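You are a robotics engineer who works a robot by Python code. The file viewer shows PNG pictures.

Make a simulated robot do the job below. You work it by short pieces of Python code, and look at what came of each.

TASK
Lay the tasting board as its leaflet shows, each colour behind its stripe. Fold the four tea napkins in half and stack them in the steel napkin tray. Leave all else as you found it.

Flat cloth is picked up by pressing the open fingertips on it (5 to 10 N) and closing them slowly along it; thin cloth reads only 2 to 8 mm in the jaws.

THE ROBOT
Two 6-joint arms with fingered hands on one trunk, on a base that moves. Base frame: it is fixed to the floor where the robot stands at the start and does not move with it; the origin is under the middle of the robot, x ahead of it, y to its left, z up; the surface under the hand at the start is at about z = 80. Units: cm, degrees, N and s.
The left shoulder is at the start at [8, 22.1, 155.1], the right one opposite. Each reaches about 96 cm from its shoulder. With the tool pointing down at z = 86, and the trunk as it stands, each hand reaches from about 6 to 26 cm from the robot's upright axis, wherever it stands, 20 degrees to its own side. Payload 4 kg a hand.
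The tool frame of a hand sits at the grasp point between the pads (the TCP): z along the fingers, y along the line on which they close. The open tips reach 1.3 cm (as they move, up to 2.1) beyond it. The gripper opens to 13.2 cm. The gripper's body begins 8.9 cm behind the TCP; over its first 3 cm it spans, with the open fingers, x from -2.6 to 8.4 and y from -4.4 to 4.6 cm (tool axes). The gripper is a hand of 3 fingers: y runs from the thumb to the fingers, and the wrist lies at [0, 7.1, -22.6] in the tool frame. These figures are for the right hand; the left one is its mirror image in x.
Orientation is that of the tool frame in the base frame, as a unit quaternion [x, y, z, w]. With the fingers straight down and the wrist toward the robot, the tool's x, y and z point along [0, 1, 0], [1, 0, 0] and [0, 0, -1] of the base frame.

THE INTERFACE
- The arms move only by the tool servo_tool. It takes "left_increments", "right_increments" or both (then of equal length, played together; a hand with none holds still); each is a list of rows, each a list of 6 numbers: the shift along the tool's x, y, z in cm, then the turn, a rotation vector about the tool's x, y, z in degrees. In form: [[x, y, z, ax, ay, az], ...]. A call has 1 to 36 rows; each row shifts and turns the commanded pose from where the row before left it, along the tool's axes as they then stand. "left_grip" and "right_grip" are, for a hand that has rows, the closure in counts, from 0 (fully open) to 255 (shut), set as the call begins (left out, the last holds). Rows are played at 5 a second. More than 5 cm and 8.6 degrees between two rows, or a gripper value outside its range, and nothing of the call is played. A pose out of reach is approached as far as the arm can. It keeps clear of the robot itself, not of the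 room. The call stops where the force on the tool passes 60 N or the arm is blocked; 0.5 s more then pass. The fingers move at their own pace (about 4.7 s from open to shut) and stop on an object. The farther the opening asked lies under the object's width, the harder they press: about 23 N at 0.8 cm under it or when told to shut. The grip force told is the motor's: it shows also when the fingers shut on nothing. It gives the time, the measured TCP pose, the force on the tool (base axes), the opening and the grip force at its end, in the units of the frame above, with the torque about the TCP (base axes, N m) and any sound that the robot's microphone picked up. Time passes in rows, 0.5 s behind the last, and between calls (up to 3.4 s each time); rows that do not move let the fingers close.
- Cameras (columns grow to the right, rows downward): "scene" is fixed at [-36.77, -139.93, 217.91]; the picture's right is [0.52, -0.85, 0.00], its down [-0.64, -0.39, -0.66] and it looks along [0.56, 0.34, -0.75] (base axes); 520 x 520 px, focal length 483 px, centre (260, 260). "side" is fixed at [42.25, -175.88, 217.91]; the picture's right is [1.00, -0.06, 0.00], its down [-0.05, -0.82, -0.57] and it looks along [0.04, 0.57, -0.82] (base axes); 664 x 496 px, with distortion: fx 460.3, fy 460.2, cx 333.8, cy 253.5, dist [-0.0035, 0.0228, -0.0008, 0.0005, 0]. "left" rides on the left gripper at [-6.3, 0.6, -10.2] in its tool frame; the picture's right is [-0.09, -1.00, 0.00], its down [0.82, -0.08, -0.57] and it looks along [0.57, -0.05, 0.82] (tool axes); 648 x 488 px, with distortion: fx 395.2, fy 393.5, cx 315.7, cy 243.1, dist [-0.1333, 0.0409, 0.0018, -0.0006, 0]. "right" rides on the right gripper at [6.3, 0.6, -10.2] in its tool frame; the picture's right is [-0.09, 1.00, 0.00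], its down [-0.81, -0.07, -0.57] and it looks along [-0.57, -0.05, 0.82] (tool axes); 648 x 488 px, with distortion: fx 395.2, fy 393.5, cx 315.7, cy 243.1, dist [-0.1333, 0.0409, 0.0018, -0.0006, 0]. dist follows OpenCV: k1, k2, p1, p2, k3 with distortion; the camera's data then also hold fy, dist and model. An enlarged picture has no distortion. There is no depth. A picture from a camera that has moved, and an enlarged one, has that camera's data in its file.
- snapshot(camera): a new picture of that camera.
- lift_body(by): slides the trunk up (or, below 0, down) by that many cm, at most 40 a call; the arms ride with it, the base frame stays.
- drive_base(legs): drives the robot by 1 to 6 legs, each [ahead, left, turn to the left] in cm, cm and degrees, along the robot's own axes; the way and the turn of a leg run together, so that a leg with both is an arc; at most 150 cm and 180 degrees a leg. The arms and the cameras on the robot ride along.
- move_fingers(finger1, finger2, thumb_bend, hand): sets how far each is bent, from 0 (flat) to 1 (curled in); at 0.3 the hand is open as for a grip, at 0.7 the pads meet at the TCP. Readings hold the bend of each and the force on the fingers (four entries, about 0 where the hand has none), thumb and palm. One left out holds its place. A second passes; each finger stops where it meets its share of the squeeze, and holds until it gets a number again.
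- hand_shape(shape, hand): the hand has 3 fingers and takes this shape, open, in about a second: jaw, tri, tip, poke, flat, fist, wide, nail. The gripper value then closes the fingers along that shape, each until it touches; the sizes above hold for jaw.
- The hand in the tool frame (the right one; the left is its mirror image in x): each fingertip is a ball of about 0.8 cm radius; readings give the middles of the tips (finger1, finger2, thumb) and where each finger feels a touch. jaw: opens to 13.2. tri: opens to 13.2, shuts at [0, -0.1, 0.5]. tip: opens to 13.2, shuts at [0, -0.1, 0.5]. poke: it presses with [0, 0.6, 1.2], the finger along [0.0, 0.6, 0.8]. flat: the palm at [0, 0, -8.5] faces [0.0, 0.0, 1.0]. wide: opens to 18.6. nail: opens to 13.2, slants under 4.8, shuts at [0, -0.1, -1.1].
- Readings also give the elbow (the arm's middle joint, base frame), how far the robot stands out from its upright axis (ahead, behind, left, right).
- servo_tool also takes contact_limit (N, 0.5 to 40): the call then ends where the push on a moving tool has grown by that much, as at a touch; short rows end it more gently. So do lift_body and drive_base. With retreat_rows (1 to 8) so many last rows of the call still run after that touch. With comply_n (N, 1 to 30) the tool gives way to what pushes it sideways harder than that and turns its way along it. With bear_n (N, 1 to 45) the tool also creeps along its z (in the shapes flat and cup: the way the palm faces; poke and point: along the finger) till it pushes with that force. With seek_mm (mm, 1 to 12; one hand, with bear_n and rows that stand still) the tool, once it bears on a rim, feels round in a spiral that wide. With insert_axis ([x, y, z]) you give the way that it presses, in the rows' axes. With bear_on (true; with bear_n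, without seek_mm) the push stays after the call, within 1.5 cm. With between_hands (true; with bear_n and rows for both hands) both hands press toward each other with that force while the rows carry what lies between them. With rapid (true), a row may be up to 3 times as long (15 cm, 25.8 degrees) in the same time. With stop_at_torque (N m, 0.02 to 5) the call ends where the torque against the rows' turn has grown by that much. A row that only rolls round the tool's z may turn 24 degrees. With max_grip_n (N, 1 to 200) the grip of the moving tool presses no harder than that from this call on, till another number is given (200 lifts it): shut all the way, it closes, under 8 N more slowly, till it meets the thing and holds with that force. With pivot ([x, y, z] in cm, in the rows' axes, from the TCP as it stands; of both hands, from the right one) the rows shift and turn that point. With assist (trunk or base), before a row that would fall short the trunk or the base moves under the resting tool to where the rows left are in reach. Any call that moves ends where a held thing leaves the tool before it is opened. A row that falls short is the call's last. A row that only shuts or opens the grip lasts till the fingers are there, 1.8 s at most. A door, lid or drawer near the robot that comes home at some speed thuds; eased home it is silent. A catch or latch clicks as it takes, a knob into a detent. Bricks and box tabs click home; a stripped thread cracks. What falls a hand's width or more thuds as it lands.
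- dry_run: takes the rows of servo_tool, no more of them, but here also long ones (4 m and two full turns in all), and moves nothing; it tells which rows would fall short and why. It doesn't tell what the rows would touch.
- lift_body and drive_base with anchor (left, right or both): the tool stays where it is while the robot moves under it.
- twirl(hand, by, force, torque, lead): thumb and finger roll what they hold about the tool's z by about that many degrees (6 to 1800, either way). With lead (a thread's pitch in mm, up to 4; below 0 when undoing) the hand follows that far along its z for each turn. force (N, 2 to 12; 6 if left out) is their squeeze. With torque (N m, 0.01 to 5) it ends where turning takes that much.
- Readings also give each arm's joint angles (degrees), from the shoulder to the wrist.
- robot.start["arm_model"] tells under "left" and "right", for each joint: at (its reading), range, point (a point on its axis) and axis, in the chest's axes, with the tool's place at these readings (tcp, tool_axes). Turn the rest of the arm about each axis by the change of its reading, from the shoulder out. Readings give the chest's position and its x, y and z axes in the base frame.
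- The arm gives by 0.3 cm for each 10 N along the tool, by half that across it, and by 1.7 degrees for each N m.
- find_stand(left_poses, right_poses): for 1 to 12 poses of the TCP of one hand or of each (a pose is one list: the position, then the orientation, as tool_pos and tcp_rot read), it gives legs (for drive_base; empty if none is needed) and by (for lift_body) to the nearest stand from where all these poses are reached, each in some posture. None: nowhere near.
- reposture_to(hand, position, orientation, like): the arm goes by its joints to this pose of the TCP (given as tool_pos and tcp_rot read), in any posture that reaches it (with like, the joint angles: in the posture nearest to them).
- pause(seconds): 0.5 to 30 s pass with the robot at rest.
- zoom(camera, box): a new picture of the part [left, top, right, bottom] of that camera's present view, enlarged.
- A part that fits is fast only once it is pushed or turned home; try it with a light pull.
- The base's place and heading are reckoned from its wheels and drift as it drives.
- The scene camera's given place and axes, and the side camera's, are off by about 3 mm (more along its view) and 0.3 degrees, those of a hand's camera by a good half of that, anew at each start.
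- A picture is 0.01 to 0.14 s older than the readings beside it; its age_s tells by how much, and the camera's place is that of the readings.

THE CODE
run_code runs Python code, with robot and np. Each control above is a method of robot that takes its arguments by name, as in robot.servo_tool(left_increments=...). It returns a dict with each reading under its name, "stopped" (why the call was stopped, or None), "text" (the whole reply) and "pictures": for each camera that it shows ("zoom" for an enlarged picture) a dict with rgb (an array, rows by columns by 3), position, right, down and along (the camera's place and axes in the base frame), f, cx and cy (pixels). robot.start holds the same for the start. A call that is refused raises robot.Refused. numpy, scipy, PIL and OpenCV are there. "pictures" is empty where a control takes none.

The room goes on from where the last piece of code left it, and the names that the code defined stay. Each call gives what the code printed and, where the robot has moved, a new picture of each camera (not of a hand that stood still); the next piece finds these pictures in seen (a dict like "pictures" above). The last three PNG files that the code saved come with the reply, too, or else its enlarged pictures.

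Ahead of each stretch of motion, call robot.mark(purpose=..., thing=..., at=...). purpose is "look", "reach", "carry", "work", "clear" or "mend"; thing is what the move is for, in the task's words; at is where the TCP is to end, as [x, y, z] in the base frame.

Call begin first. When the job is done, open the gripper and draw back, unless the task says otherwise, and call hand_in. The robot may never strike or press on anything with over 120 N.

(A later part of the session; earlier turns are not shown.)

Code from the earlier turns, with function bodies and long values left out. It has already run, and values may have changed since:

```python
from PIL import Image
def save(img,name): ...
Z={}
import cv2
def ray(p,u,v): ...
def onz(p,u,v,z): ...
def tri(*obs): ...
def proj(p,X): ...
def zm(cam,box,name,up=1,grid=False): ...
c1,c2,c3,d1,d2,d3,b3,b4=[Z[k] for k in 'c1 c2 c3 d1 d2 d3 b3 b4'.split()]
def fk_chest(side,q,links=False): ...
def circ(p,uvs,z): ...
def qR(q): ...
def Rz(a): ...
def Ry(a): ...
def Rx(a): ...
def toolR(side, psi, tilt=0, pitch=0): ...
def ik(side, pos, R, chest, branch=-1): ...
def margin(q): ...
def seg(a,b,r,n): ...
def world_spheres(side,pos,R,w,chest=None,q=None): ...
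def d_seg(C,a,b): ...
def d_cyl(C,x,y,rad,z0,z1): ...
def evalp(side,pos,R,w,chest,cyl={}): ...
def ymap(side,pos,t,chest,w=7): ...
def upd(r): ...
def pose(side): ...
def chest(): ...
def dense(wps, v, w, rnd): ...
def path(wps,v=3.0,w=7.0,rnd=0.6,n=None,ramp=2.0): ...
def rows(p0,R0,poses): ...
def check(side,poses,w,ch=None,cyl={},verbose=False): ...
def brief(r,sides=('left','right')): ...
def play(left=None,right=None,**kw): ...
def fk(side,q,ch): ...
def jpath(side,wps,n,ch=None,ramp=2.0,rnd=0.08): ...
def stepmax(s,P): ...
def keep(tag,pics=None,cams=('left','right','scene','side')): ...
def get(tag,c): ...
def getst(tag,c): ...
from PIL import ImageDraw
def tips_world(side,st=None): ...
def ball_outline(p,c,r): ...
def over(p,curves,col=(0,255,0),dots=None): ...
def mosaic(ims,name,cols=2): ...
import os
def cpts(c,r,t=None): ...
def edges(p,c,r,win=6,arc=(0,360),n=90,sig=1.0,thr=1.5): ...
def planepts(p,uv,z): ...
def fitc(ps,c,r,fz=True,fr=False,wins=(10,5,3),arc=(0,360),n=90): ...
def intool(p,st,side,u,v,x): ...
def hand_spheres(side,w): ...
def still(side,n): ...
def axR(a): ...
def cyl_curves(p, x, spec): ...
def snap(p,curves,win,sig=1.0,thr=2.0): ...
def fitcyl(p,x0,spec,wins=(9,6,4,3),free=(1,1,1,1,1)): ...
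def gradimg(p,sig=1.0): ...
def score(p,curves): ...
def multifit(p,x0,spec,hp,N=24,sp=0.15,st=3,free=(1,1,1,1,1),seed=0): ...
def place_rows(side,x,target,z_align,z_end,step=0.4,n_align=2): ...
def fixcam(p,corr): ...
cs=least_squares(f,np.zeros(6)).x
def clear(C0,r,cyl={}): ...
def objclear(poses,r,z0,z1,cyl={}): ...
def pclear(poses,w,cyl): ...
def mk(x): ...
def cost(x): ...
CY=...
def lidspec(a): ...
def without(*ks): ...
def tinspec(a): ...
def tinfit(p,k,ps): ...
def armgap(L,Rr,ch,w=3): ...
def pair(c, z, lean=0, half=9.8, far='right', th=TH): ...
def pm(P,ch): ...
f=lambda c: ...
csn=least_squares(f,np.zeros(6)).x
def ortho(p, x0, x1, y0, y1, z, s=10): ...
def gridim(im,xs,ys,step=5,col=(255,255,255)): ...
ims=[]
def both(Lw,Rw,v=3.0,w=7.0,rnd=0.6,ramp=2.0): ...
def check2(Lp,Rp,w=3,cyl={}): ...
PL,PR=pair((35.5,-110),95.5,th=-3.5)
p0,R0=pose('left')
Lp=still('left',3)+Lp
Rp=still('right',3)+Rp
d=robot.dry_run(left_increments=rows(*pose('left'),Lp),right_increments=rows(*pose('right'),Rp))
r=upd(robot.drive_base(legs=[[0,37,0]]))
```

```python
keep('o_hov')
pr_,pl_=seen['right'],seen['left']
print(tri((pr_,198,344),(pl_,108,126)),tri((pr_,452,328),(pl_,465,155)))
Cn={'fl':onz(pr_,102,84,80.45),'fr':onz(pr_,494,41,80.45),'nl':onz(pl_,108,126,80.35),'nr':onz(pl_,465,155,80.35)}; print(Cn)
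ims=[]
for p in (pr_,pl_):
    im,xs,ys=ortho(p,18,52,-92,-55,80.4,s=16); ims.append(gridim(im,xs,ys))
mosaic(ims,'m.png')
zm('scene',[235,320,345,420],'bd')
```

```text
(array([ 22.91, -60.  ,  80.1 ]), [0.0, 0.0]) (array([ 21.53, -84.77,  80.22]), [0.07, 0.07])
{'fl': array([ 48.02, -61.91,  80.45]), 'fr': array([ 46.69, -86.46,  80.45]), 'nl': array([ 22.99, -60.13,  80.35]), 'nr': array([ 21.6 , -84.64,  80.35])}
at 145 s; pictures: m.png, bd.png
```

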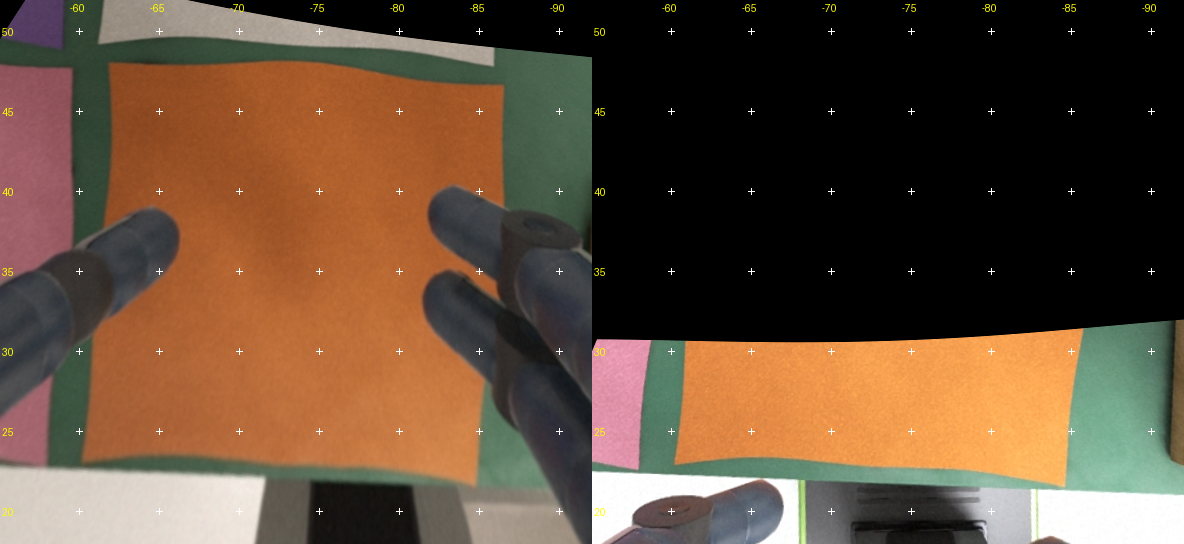

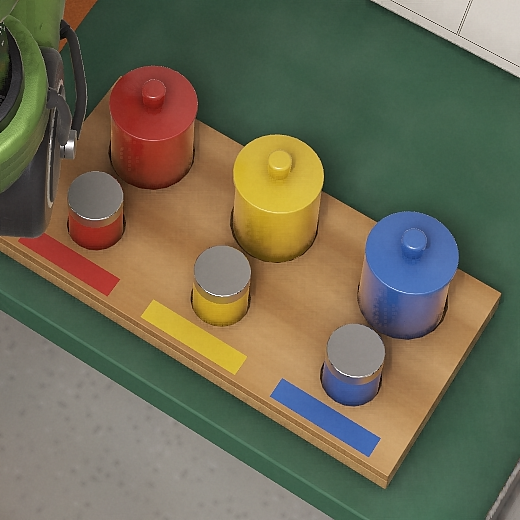

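```python
OFF=np.array([0.2,2.4,-0.3])
PL,PR=pair((35.05,-73.3),82.0,half=9.7,th=-4.0)
Lp,Rp=both([pose('left'),(PL[0]+[0,0,4],PL[1]),PL],[pose('right'),(PR[0]+[0,0,4],PR[1]),PR],v=2.4)
check2(Lp,Rp,6.5)
r=play(Lp,Rp)
Z6=[[0]*6]
r=upd(robot.servo_tool(left_increments=Z6*4,right_increments=Z6*4,bear_n=7)); brief(r); print(r['left_finger forces'],r['right_finger forces'],r['left_fingertips'],r['right_fingertips']); print(r['text'][:400])
```

```text
left 8 rows; joint margin 19.7 at 0; clearance 32.5 (leaf) at 7; max dq 4
right 8 rows; joint margin 31.5 at 0; clearance 17.9 (leaf) at 7; max dq 4
arm gap 5.7 (np.float64(2.26), np.float64(0.13)) (np.float64(2.27), np.float64(0.11))
t 148.2 stopped: None
left [25.37, -72.55, 81.95] F [-0.4, 0.3, 0.4] T [-0.02, -0.05, 0.03] w 6.42 g 0.1 q [-25.3, -23.8, 0.0, 105.5, 39.8, -70.5, 100.6]
right [44.7, -73.79, 81.99] F [0.3, 0.1, 0.2] T [-0.01, 0.04, 0.03] w 6.45 g 0.0 q [-27.1, 7.9, 0.0, 75.3, 37.1, -64.7, 111.2]
chest [-1.44, -78.64, 149.08] [-1.73, -78.9, 0.9] []
t 149.6 stopped: None
left [25.43, -72.56, 81.42] F [-0.7, -0.3, 9.5] T [0.35, -0.05, 0.05] w 6.42 g 0.1 q [-25.5, -23.4, 0.0, 104.3, 39.5, -69.6, 100.4]
right [44.69, -73.8, 81.41] F [-0.5, 0.2, 8.4] T [-0.38, 0.15, -0.01] w 6.45 g 0.0 q [-27.3, 8.4, 0.0, 73.7, 36.9, -63.8, 110.8]
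chest [-1.61, -78.67, 149.1] [-1.73, -78.9, 0.9] []
[0.0, 0.1, 0.1, 0.1, 0.0, 0.0] [0.0, 0.1, 0.1, 0.1, 0.0, 0.1] [[-1.16, 4.09, 0.52], [1.15, 4.01, 0.55], [0.01, -4.07, 0.36]] [[1.22, 4.07, 0.47], [-1.22, 4.07, 0.5], [-0.03, -4.16, 0.38]]
time_s: 149.6
left_tool_pos: [25.43, -72.56, 81.42]
left_tcp_rot: [0.034, 0.999, 0.003, 0.001]
left_force: [-0.7, -0.3, 9.5]
left_mean force: [-0.38, 0.32, 3.92]
left_torque: [0.35, -0.05, 0.05]
left_width: 6.42
left_grip_force: 0.1
left_shape: jaw
left_bend: [0.5, 0.51, 0.5]
left_finger forces: [0.0, 0.1, 0.1, 0.1, 0.0, 0.0]
left_fingertips: [[-1.16, 4.09, 0.52], [1.15, 4.01, 0.55], [0.01, -4.07,
at 150 s; pictures: scene, right, left, side
```

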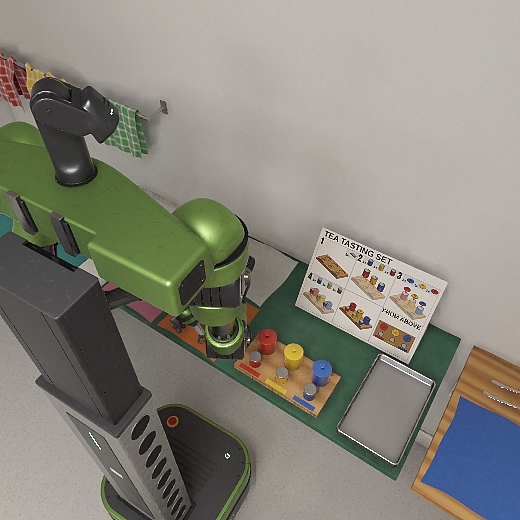

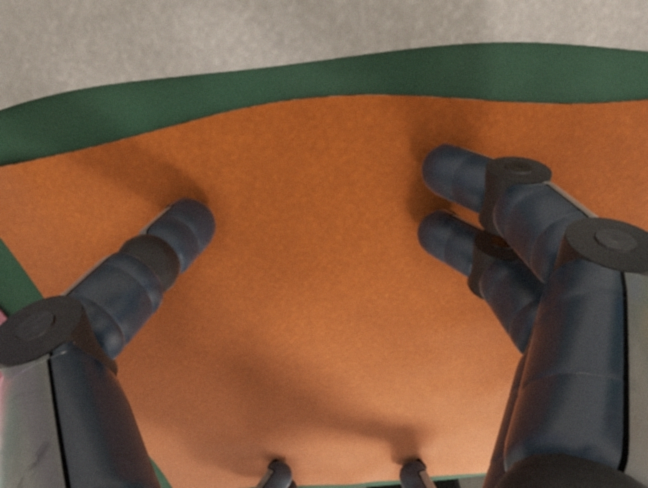

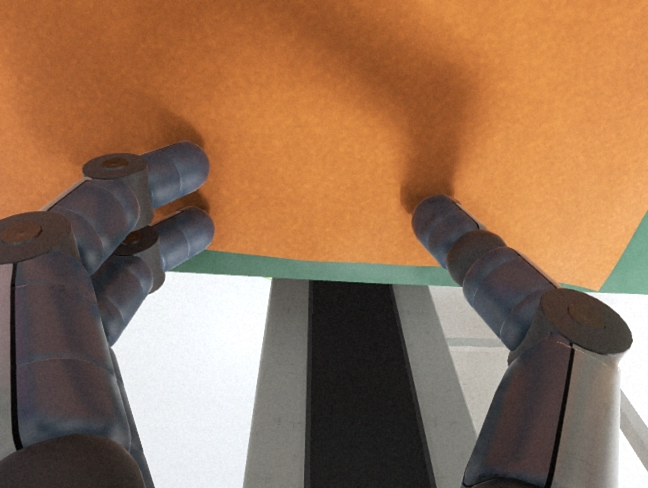

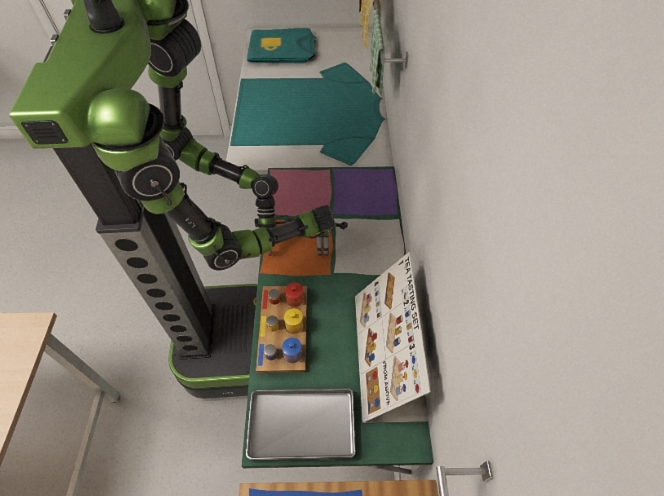

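```python
print(tips_world('left'),tips_world('right'))
for s in ('left','right'): print(s,pose(s)[1][2])
r=upd(robot.servo_tool(left_increments=[[0,0,0,-0.9,0,0]]+Z6*3,right_increments=[[0,0,0,-0.9,0,0]]+Z6*3,bear_n=7)); brief(r)
print(tips_world('left'),tips_world('right'))
```

```text
[[ 26.87 -68.56  80.93]
 [ 24.56 -68.48  80.89]
 [ 25.14 -76.62  81.04]] [[ 45.61 -77.95  80.97]
 [ 43.18 -77.78  80.94]
 [ 44.96 -69.65  81.  ]]
left [-0.    0.01 -1.  ]
right [-0.    0.01 -1.  ]
t 151.0 stopped: None
left [25.43, -72.62, 81.47] F [-0.1, 0.7, 8.2] T [-0.11, 0.05, 0.01] w 6.45 g 0.0 q [-25.8, -23.2, 0.0, 104.3, 39.2, -69.9, 101.0]
right [44.7, -73.75, 81.46] F [-0.8, -0.5, 7.7] T [0.09, 0.09, 0.0] w 6.48 g 0.1 q [-27.6, 8.3, 0.0, 73.9, 36.4, -63.7, 111.2]
chest [-1.58, -78.65, 149.09] [-1.73, -78.9, 0.9] []
[[ 26.86 -68.61  80.98]
 [ 24.55 -68.54  80.96]
 [ 25.14 -76.68  81.08]] [[ 45.62 -77.91  81.05]
 [ 43.21 -77.71  80.93]
 [ 44.9  -69.69  81.01]]
at 151 s; pictures: scene, side
```

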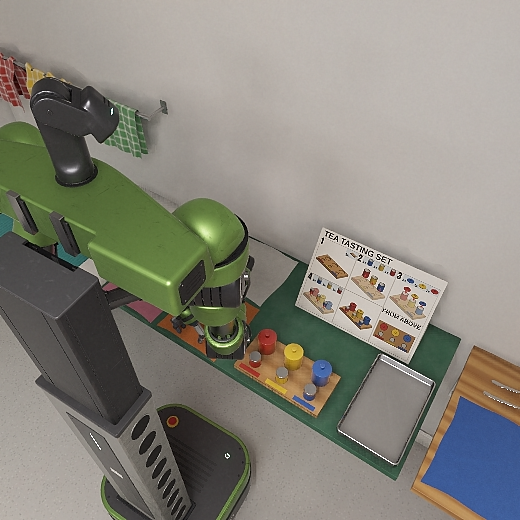

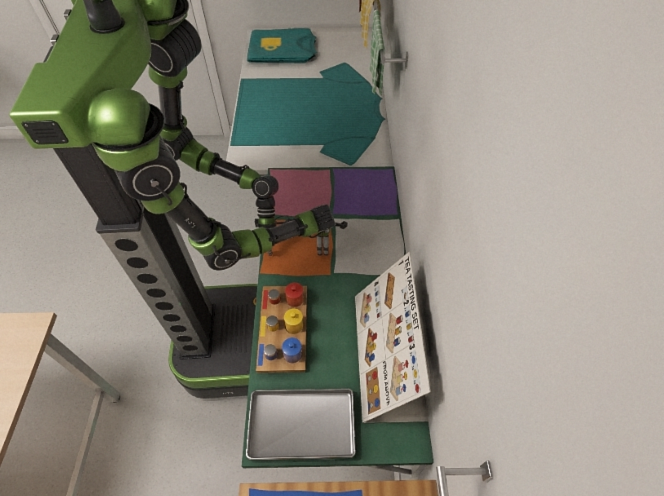

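```python
robot.mark(purpose='work',thing='orange tea napkin',at=[35.05,-73.3,81.5])
r=upd(robot.servo_tool(left_increments=Z6*13,right_increments=Z6*13,left_grip=255,right_grip=255,bear_n=7)); brief(r); print(r['left_finger forces'],r['right_finger forces'],r['left_fingertips'],r['right_fingertips'])
zm('side',[250,195,350,285],'n4')
```

```text
t 154.4 stopped: stopped in row 1 (left hand): the held thing left the tool; the commanded pose is now the measured one
left [25.43, -72.55, 81.39] F [-1.1, 2.4, 7.5] T [-0.03, 0.01, 0.02] w 1.46 g 0.1 q [-26.2, -23.4, 0.0, 104.4, 38.8, -69.3, 101.1]
right [44.72, -73.81, 81.18] F [1.7, -0.1, 0.7] T [0.02, 0.25, 0.06] w 1.08 g 22.9 q [-27.6, 8.4, 0.0, 73.4, 36.4, -63.4, 111.0]
chest [-1.51, -78.65, 149.09] [-1.73, -78.9, 0.9] []
[0.0, 0.1, 0.0, 0.0, 1.3, 0.0] [0.1, 0.0, 0.0, 0.0, 0.0, 0.0] [[-1.17, 1.11, 0.53], [1.17, 0.85, 0.4], [0.03, -1.74, 0.37]] [[1.19, 0.28, 0.07], [-1.17, 0.28, 0.22], [0.0, -1.03, 0.0]]
at 154 s; pictures: scene, right, left, side, n4.png
```

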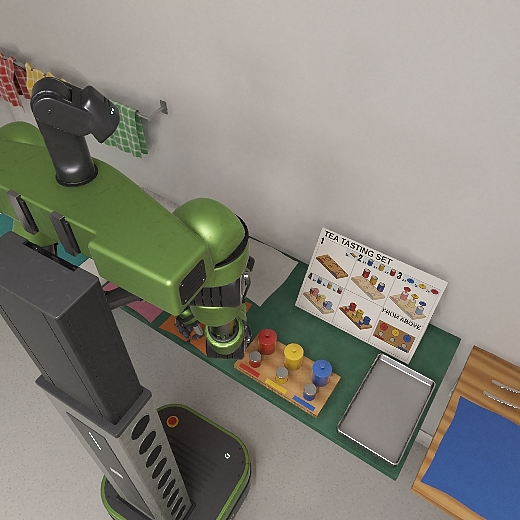

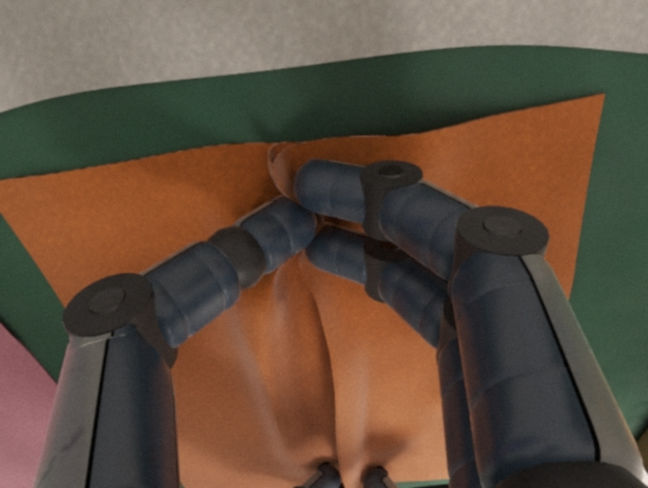

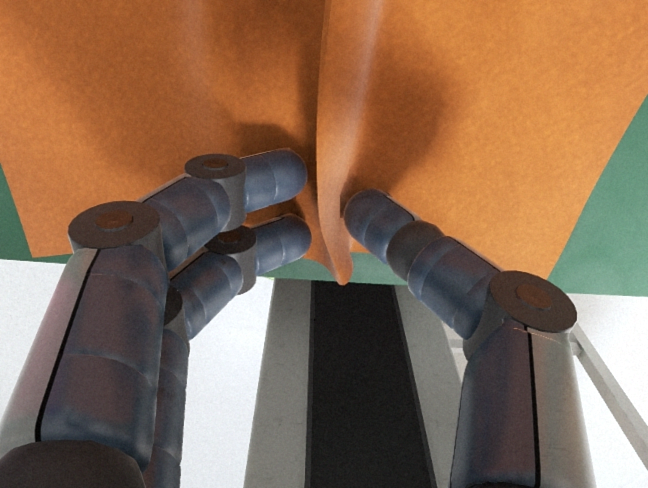

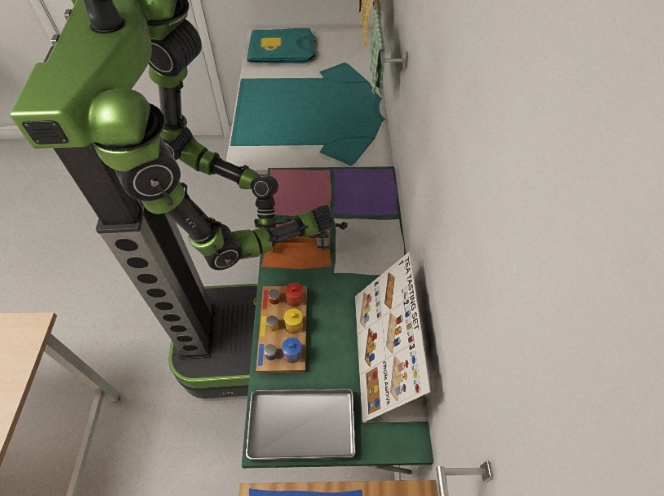

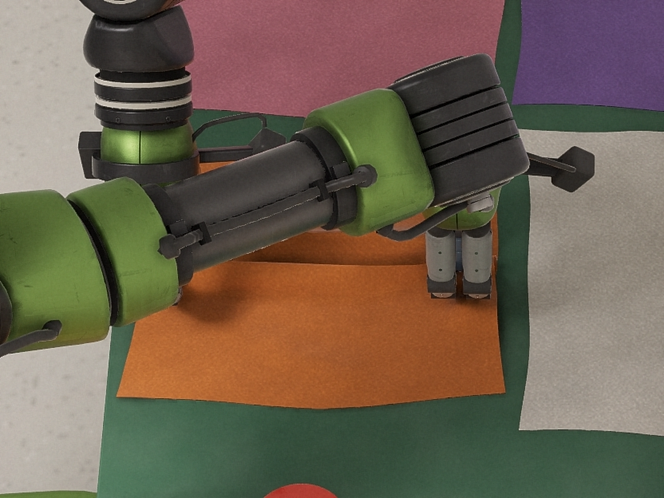

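```python
keep('o_pinch1')
r=upd(robot.servo_tool(left_increments=Z6*4,left_grip=255)); brief(r); print(r['left_finger forces'],r['right_finger forces'],r['left_fingertips'],r['right_fingertips'])
zm('right',[200,110,440,290],'n5'); zm('left',[220,130,440,300],'n6')
```

```text
t 155.8 stopped: None
left [25.46, -72.49, 81.27] F [0.7, 1.5, 2.8] T [-0.06, 0.02, 0.02] w 0.59 g 22.9 q [-26.0, -23.4, 0.0, 104.2, 38.8, -69.3, 100.9]
right [44.74, -73.79, 81.25] F [0.6, -0.1, 2.6] T [0.0, 0.23, 0.07] w 0.65 g 22.3 q [-27.6, 8.4, 0.0, 73.6, 36.4, -63.5, 111.1]
chest [-1.49, -78.63, 149.08] [-1.73, -78.91, 0.9] []
[0.0, 0.1, 0.1, 0.0, 0.1, 0.0] [0.0, 0.0, 0.0, 0.0, 0.1, 0.0] [[-1.16, -0.07, 0.19], [1.19, 0.07, 0.34], [-0.1, -1.36, 0.1]] [[1.15, 0.18, 0.22], [-1.26, 0.24, 0.25], [0.04, -0.92, 0.09]]
at 156 s; pictures: scene, right, left, side, n5.png, n6.png
```

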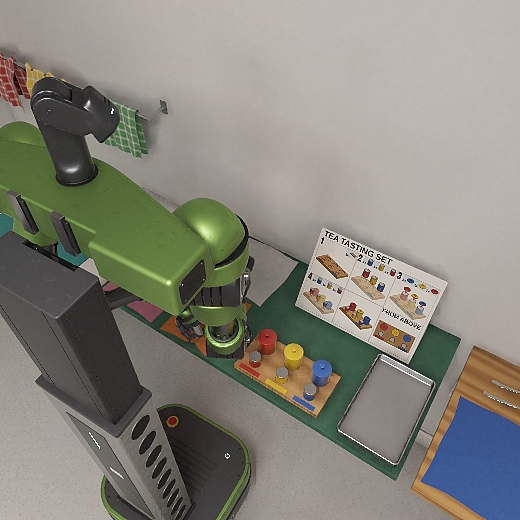

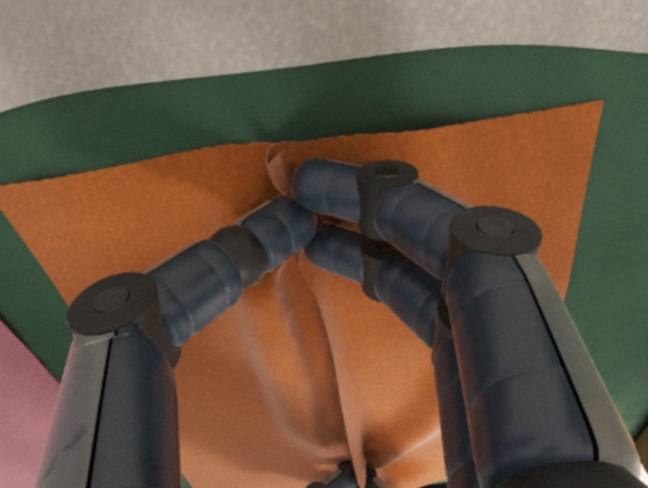

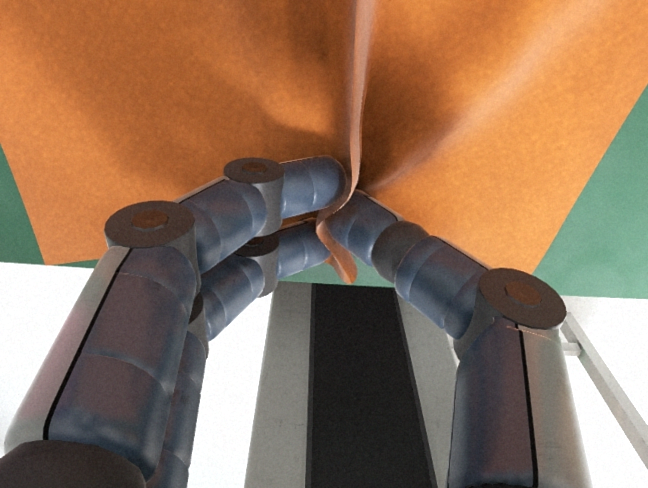

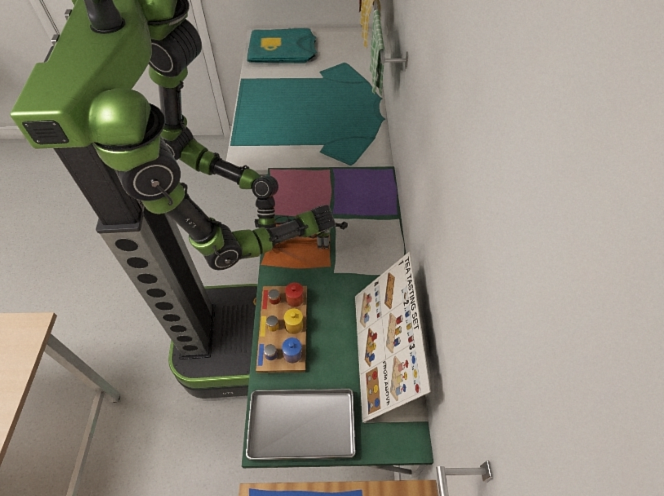

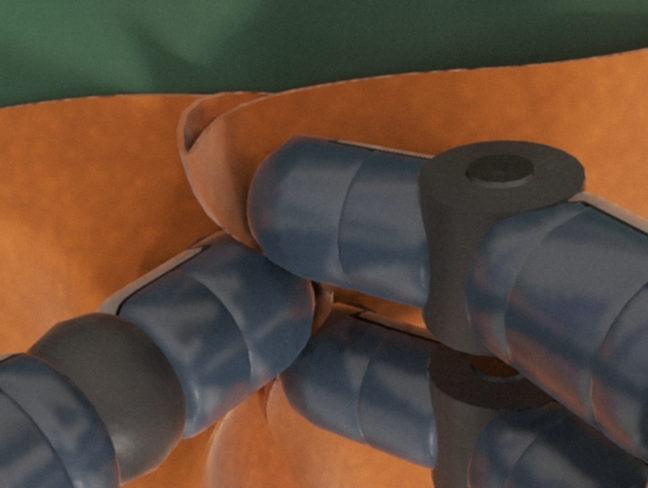

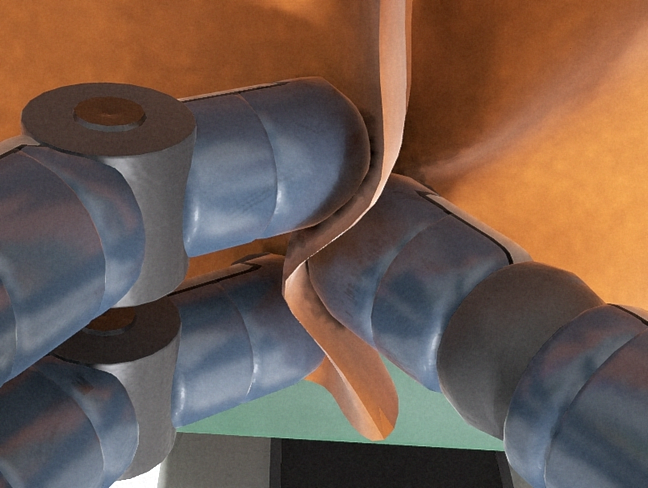

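```python
keep('o_pinch2')
pr_,pl_=seen['right'],seen['left']
print('far L',onz(pr_,0,184,80.4),'far R',onz(pr_,602,100,80.4),'near L',onz(pl_,46,263,80.3),'near R',onz(pl_,534,277,80.3))
print(tips_world('left'),tips_world('right'))
im,xs,ys=ortho(fixcam(zm('side',[250,195,350,285],'n4'),cs),18,52,-90,-55,80.2,s=16); gridim(im,xs,ys).save('m.png'); os.remove('n4.png')
```

```text
far L [ 47.55 -63.7   80.4 ] far R [ 47.   -82.87  80.4 ] near L [ 22.61 -62.11  80.3 ] near R [ 22.62 -81.    80.3 ]
[[ 26.61 -72.64  81.08]
 [ 24.28 -72.33  80.93]
 [ 25.47 -73.85  81.15]] [[ 45.87 -74.06  81.04]
 [ 43.47 -73.94  81.  ]
 [ 44.85 -72.88  81.14]]
at 156 s; pictures: m.png
```

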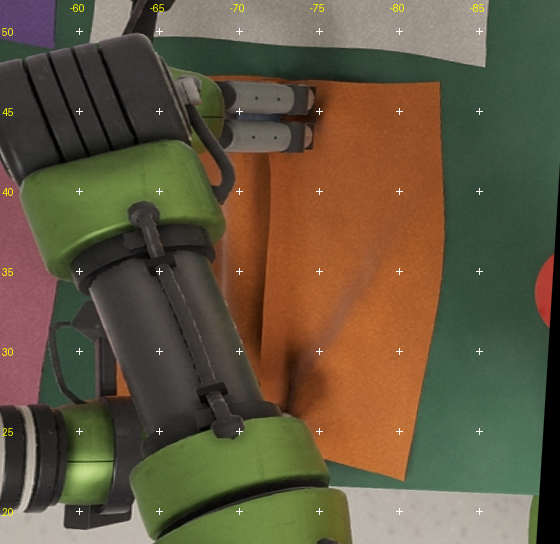

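```python
robot.mark(purpose='mend',thing='orange tea napkin',at=[25.4,-72.5,81.5])
r=upd(robot.servo_tool(left_increments=[[0,0,-0.25,-5,0,0]])); brief(r,['left'])
r=upd(robot.servo_tool(left_increments=Z6*2,left_grip=200)); brief(r,['left']); print(r['left_fingertips'],tips_world('left'))
```

```text
t 156.5 stopped: None
left [25.42, -72.52, 81.45] F [1.6, 0.7, 0.2] T [-0.11, 0.02, 0.02] w 0.59 g 23.2 q [-30.9, -22.5, 0.0, 104.8, 32.5, -69.0, 108.0]
chest [-1.44, -78.66, 149.08] [-1.73, -78.91, 0.9] []
t 158.1 stopped: None
left [25.44, -72.46, 81.65] F [-0.1, 4.1, 6.1] T [-0.13, 0.02, 0.0] w 2.79 g 0.1 q [-30.6, -22.6, 0.0, 105.2, 32.6, -69.3, 107.8]
chest [-1.51, -78.6, 149.08] [-1.73, -78.9, 0.9] []
[[-1.24, 2.31, 0.52], [1.25, 2.38, 0.53], [0.05, -2.23, 0.43]] [[ 26.83 -70.2   81.37]
 [ 24.35 -69.96  81.36]
 [ 25.25 -74.63  81.  ]]
at 158 s; pictures: scene, left, side
```

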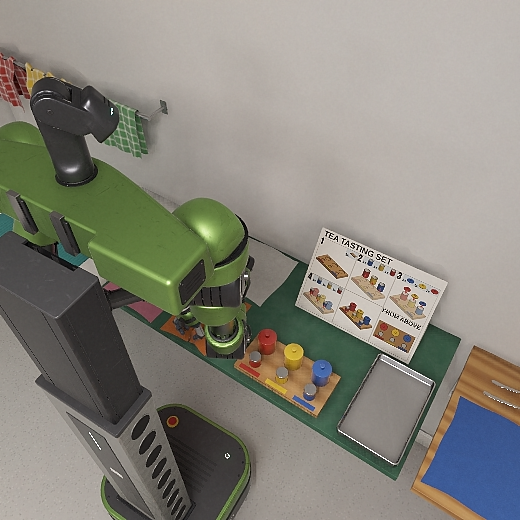

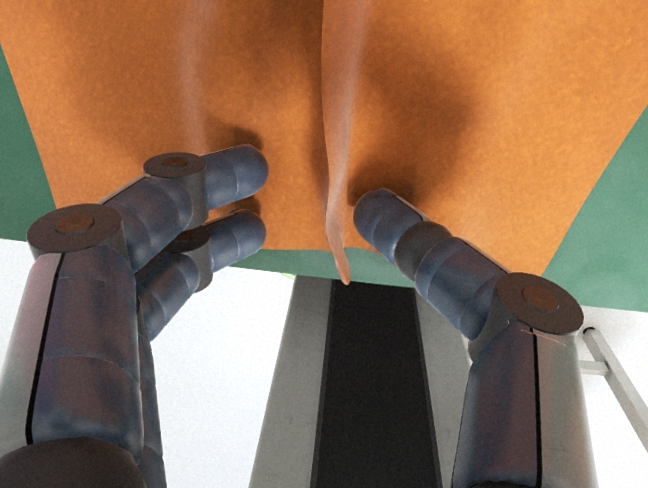

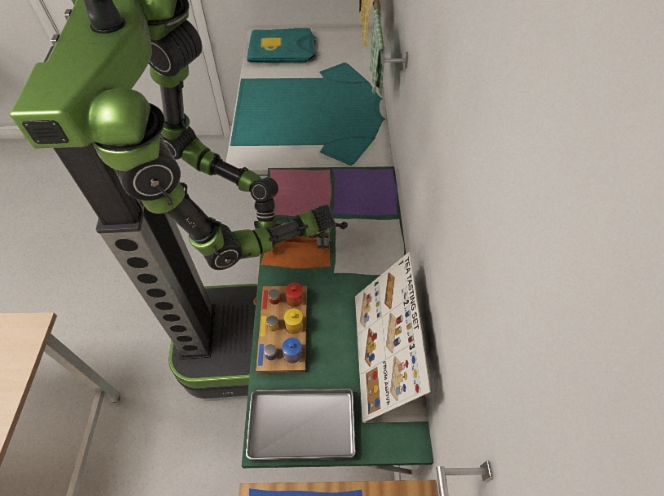

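```python
keep('o_open')
ims=[]
for t in ('o_pinch1','o_pinch2','o_open'):
    im,xs,ys=ortho(get(t,'left'),20,33,-86,-58,80.15,s=22); ims.append(gridim(im,xs,ys,step=2))
mosaic(ims,'m.png',cols=1)
```

```text
at 158 s; pictures: m.png
```

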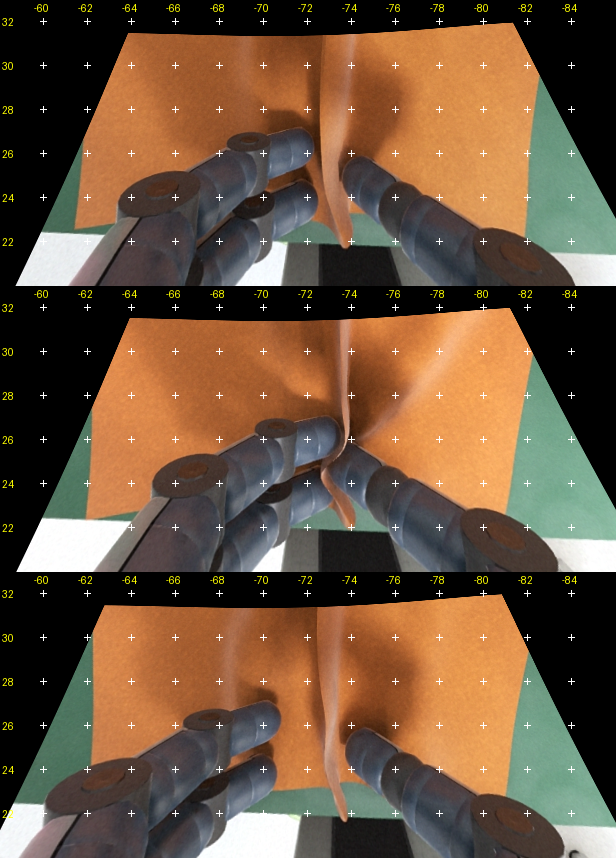

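```python
r=upd(robot.servo_tool(left_increments=[[0,0.3,0.1,4,0,0],[0,0.2,0,3.5,0,0]]+Z6*2,bear_n=6)); brief(r,['left']); print(tips_world('left'))
r=upd(robot.servo_tool(left_increments=Z6*6,left_grip=255,bear_n=6)); brief(r,['left']); print(r['left_fingertips'],tips_world('left'))
im,xs,ys=ortho(robot.snapshot(camera='left')['pictures']['left'],20,33,-86,-58,80.15,s=22); gridim(im,xs,ys,step=2).save('m.png')
```

```text
t 159.5 stopped: None
left [25.42, -72.01, 81.35] F [-0.1, 0.9, 1.1] T [0.0, -0.01, 0.02] w 2.48 g 4.4 q [-22.6, -24.0, 0.0, 104.3, 41.7, -70.9, 97.2]
chest [-1.5, -78.63, 149.07] [-1.73, -78.9, 0.9] []
[[ 26.76 -70.47  81.02]
 [ 24.38 -70.28  80.91]
 [ 25.23 -73.57  81.31]]
t 162.2 stopped: None
left [25.53, -72.02, 81.24] F [0.1, -0.1, 4.2] T [-0.06, -0.05, 0.04] w 0.87 g 22.7 q [-22.3, -23.8, 0.0, 103.9, 42.0, -70.8, 96.7]
chest [-1.49, -78.67, 149.07] [-1.73, -78.9, 0.9] []
[[-1.11, 0.58, 0.26], [1.22, 0.64, 0.39], [-0.01, -0.54, -0.03]] [[ 26.68 -71.52  80.96]
 [ 24.35 -71.31  80.83]
 [ 25.5  -72.56  81.29]]
at 162 s; pictures: scene, left, side, m.png
```

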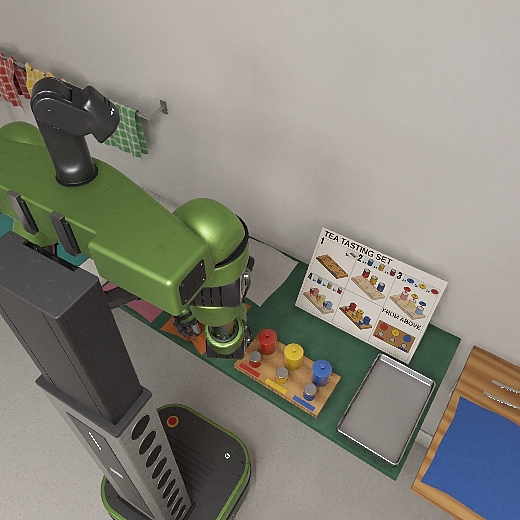

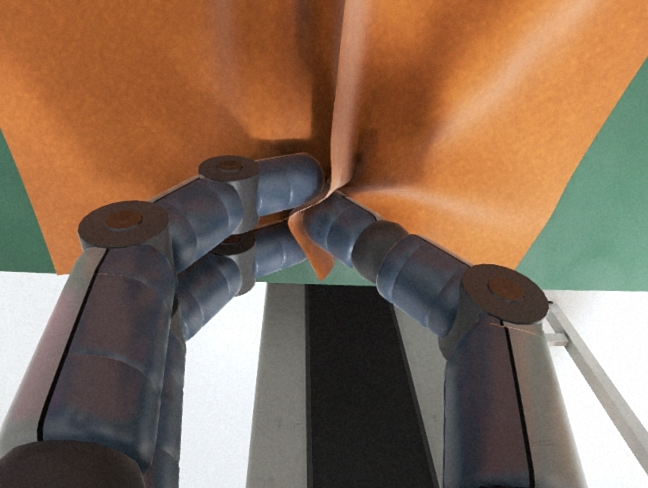

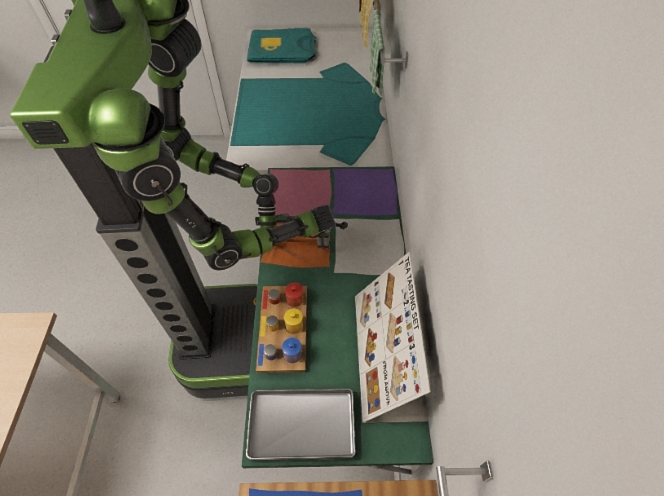

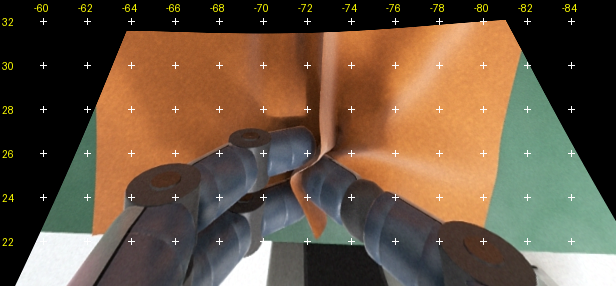

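```python
keep('o_pinch3')
pL0,RL0=pose('left'); pR0,RR0=pose('right'); print(np.linalg.norm(pL0-pR0))
half=np.linalg.norm((pL0-pR0)[:2])/2+0.1
A=pair((35.2,-73.0),90,lean=3,half=half,th=-4); B=pair((35.6,-74.5),103.5,lean=15,half=half,th=-2.5)
Lp,Rp=both([(pL0,RL0),A[0],B[0]],[(pR0,RR0),A[1],B[1]],v=2.0,ramp=3)
check2(Lp,Rp,1)
robot.mark(purpose='work',thing='orange tea napkin',at=[35.6,-74.5,103.5])
r=play(Lp,Rp)
zm('side',[230,150,370,270],'n7'); zm('scene',[150,230,300,380],'n8')
```

```text
19.302251164048197
left 15 rows; joint margin 9.1 at 14; clearance 32.8 (leaf) at 0; max dq 4
right 15 rows; joint margin 26.4 at 14; clearance 19.4 (leaf) at 0; max dq 4
arm gap 5.7 (np.float64(1.87), np.float64(1.66)) (np.float64(1.86), np.float64(1.66))
t 166.1 stopped: None
left [25.78, -74.07, 103.29] F [0.4, 0.1, 0.2] T [-0.02, -0.07, -0.02] w 0.71 g 23.0 q [-40.9, -13.8, 0.0, 136.4, 20.5, -105.5, 136.0]
right [45.31, -74.92, 103.39] F [-1.4, -0.6, 0.1] T [0.07, -0.06, -0.04] w 0.62 g 22.4 q [-18.3, 5.8, 0.0, 109.6, 49.8, -88.4, 122.6]
chest [-1.41, -78.69, 149.08] [-1.73, -78.9, 0.9] []
at 166 s; pictures: scene, right, left, side, n7.png, n8.png
```

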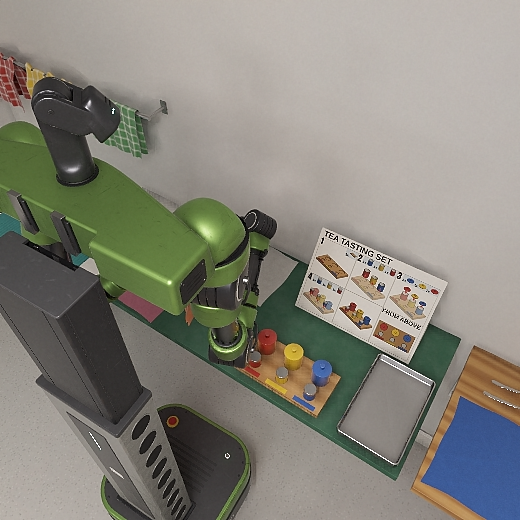

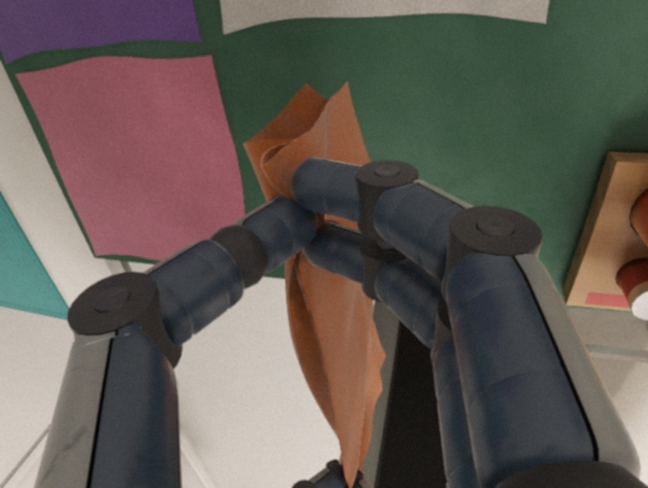

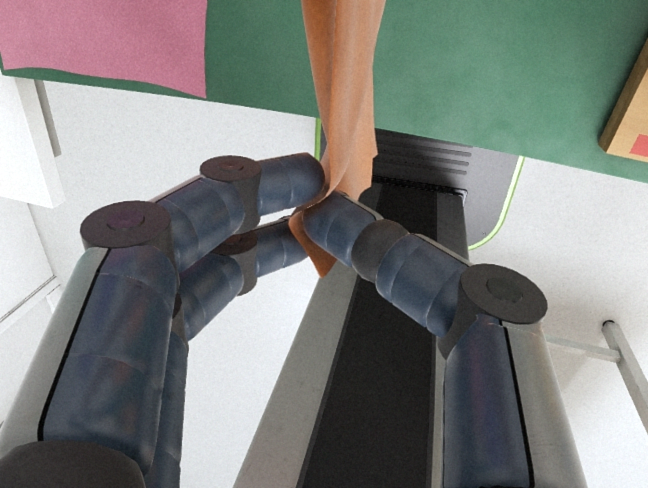

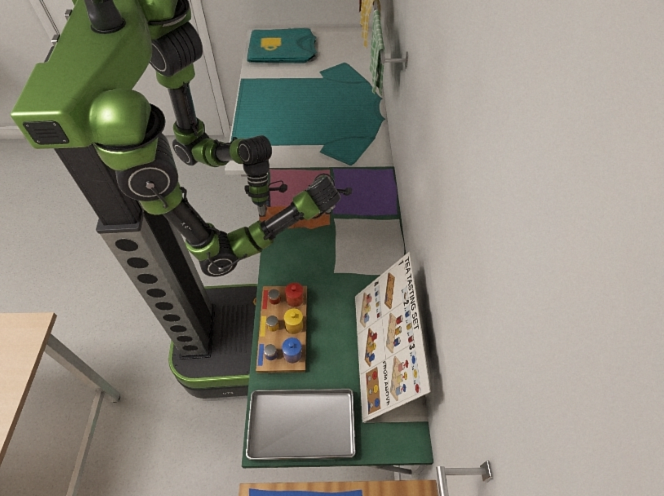

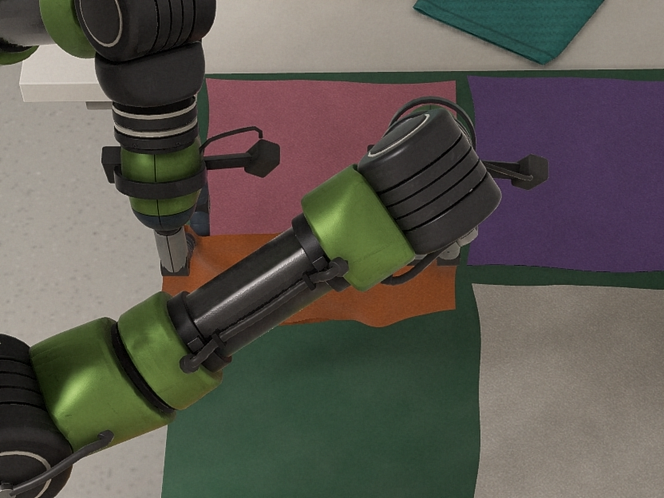

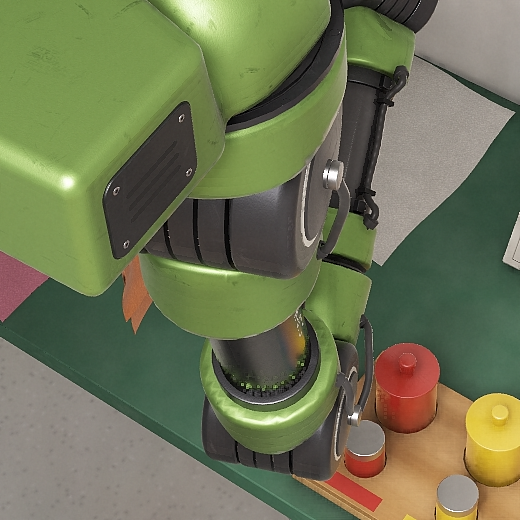

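```python
keep('o_up')
def ony(p,u,v,y):
    o,d=ray(p,u,v); return o+d*(y-o[1])/d[1]
n7=fixcam(Z['n7'],cs)
print([ony(n7,u,v,-74.3) for u,v in ((455,310),(380,326),(285,323),(455,250),(250,235))])
low=min(ony(n7,u,v,-74.3)[2] for u,v in ((455,310),(380,326),(285,323)))
if low>91:
    robot.mark(purpose='carry',thing='orange tea napkin',at=[35.4,-139.5,83])
    r=upd(robot.drive_base(legs=[[-1,-58.5,0]])); brief(r)
```

```text
[array([ 47.06, -74.3 ,  93.64]), array([ 40.79, -74.3 ,  92.  ]), array([ 32.98, -74.3 ,  93.02]), array([ 47.13, -74.3 , 101.27]), array([ 31.18, -74.3 , 104.25])]
t 169.8 stopped: None
left [25.34, -130.38, 103.26] F [0.8, -0.1, 0.8] T [0.02, -0.03, -0.01] w 0.71 g 23.0 q [-40.8, -13.9, 0.0, 136.4, 20.5, -105.5, 135.9]
right [44.89, -131.24, 103.39] F [-1.4, -0.5, 0.5] T [0.03, -0.05, -0.02] w 0.62 g 23.5 q [-18.3, 5.8, 0.0, 109.6, 49.8, -88.4, 122.6]
chest [-1.83, -135.03, 149.08] [-2.32, -135.26, 1.0] []
at 170 s; pictures: scene, right, left, side
```

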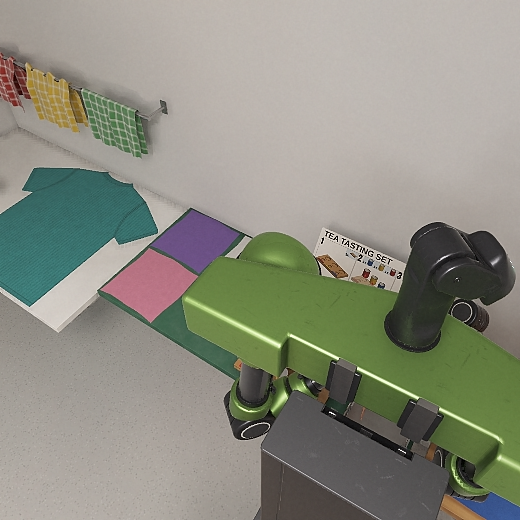

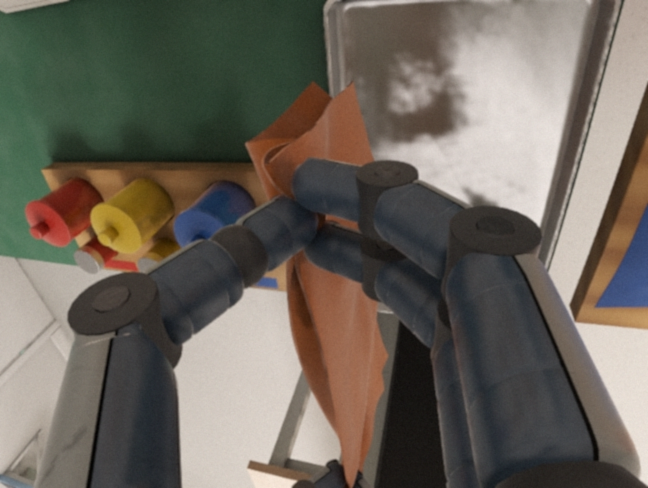

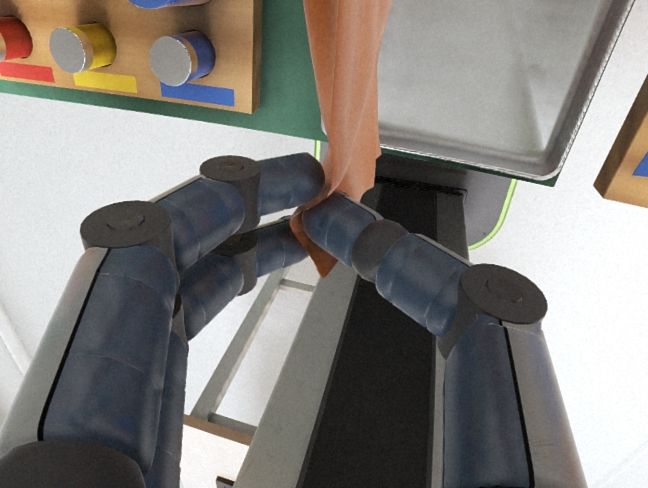

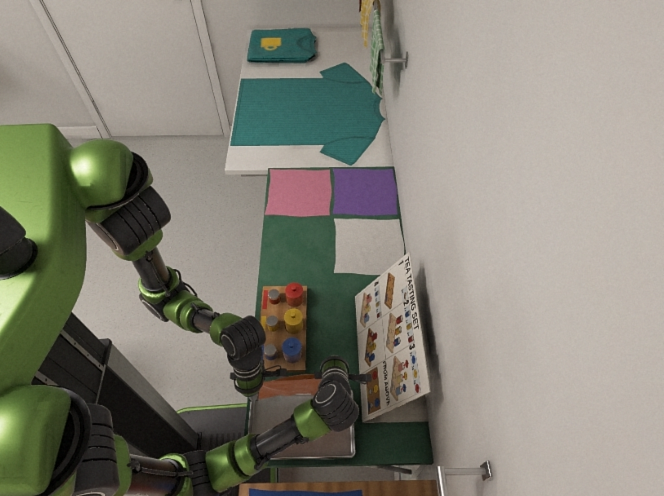

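```python
keep('o_tray')
pr_,pl_=seen['right'],seen['left']
print('board near right corner',onz(pl_,252,113,82.25),'(W 22.07,-120.6)  tins',onz(pl_,171,61,85.9),'(26.62,-115.55)',onz(pl_,69,50,85.9),'(26.97,-105.75)')
ims=[]
for p in (pr_,pl_):
    im,xs,ys=ortho(p,17,54,-150,-112,82.9,s=16); ims.append(gridim(im,xs,ys))
mosaic(ims,'m.png')
zm('side',[225,335,375,470],'n9')
```

```text
board near right corner [  21.83 -119.69   82.25] (W 22.07,-120.6)  tins [  26.36 -114.74   85.9 ] (26.62,-115.55) [  26.81 -105.06   85.9 ] (26.97,-105.75)
at 171 s; pictures: m.png, n9.png
```

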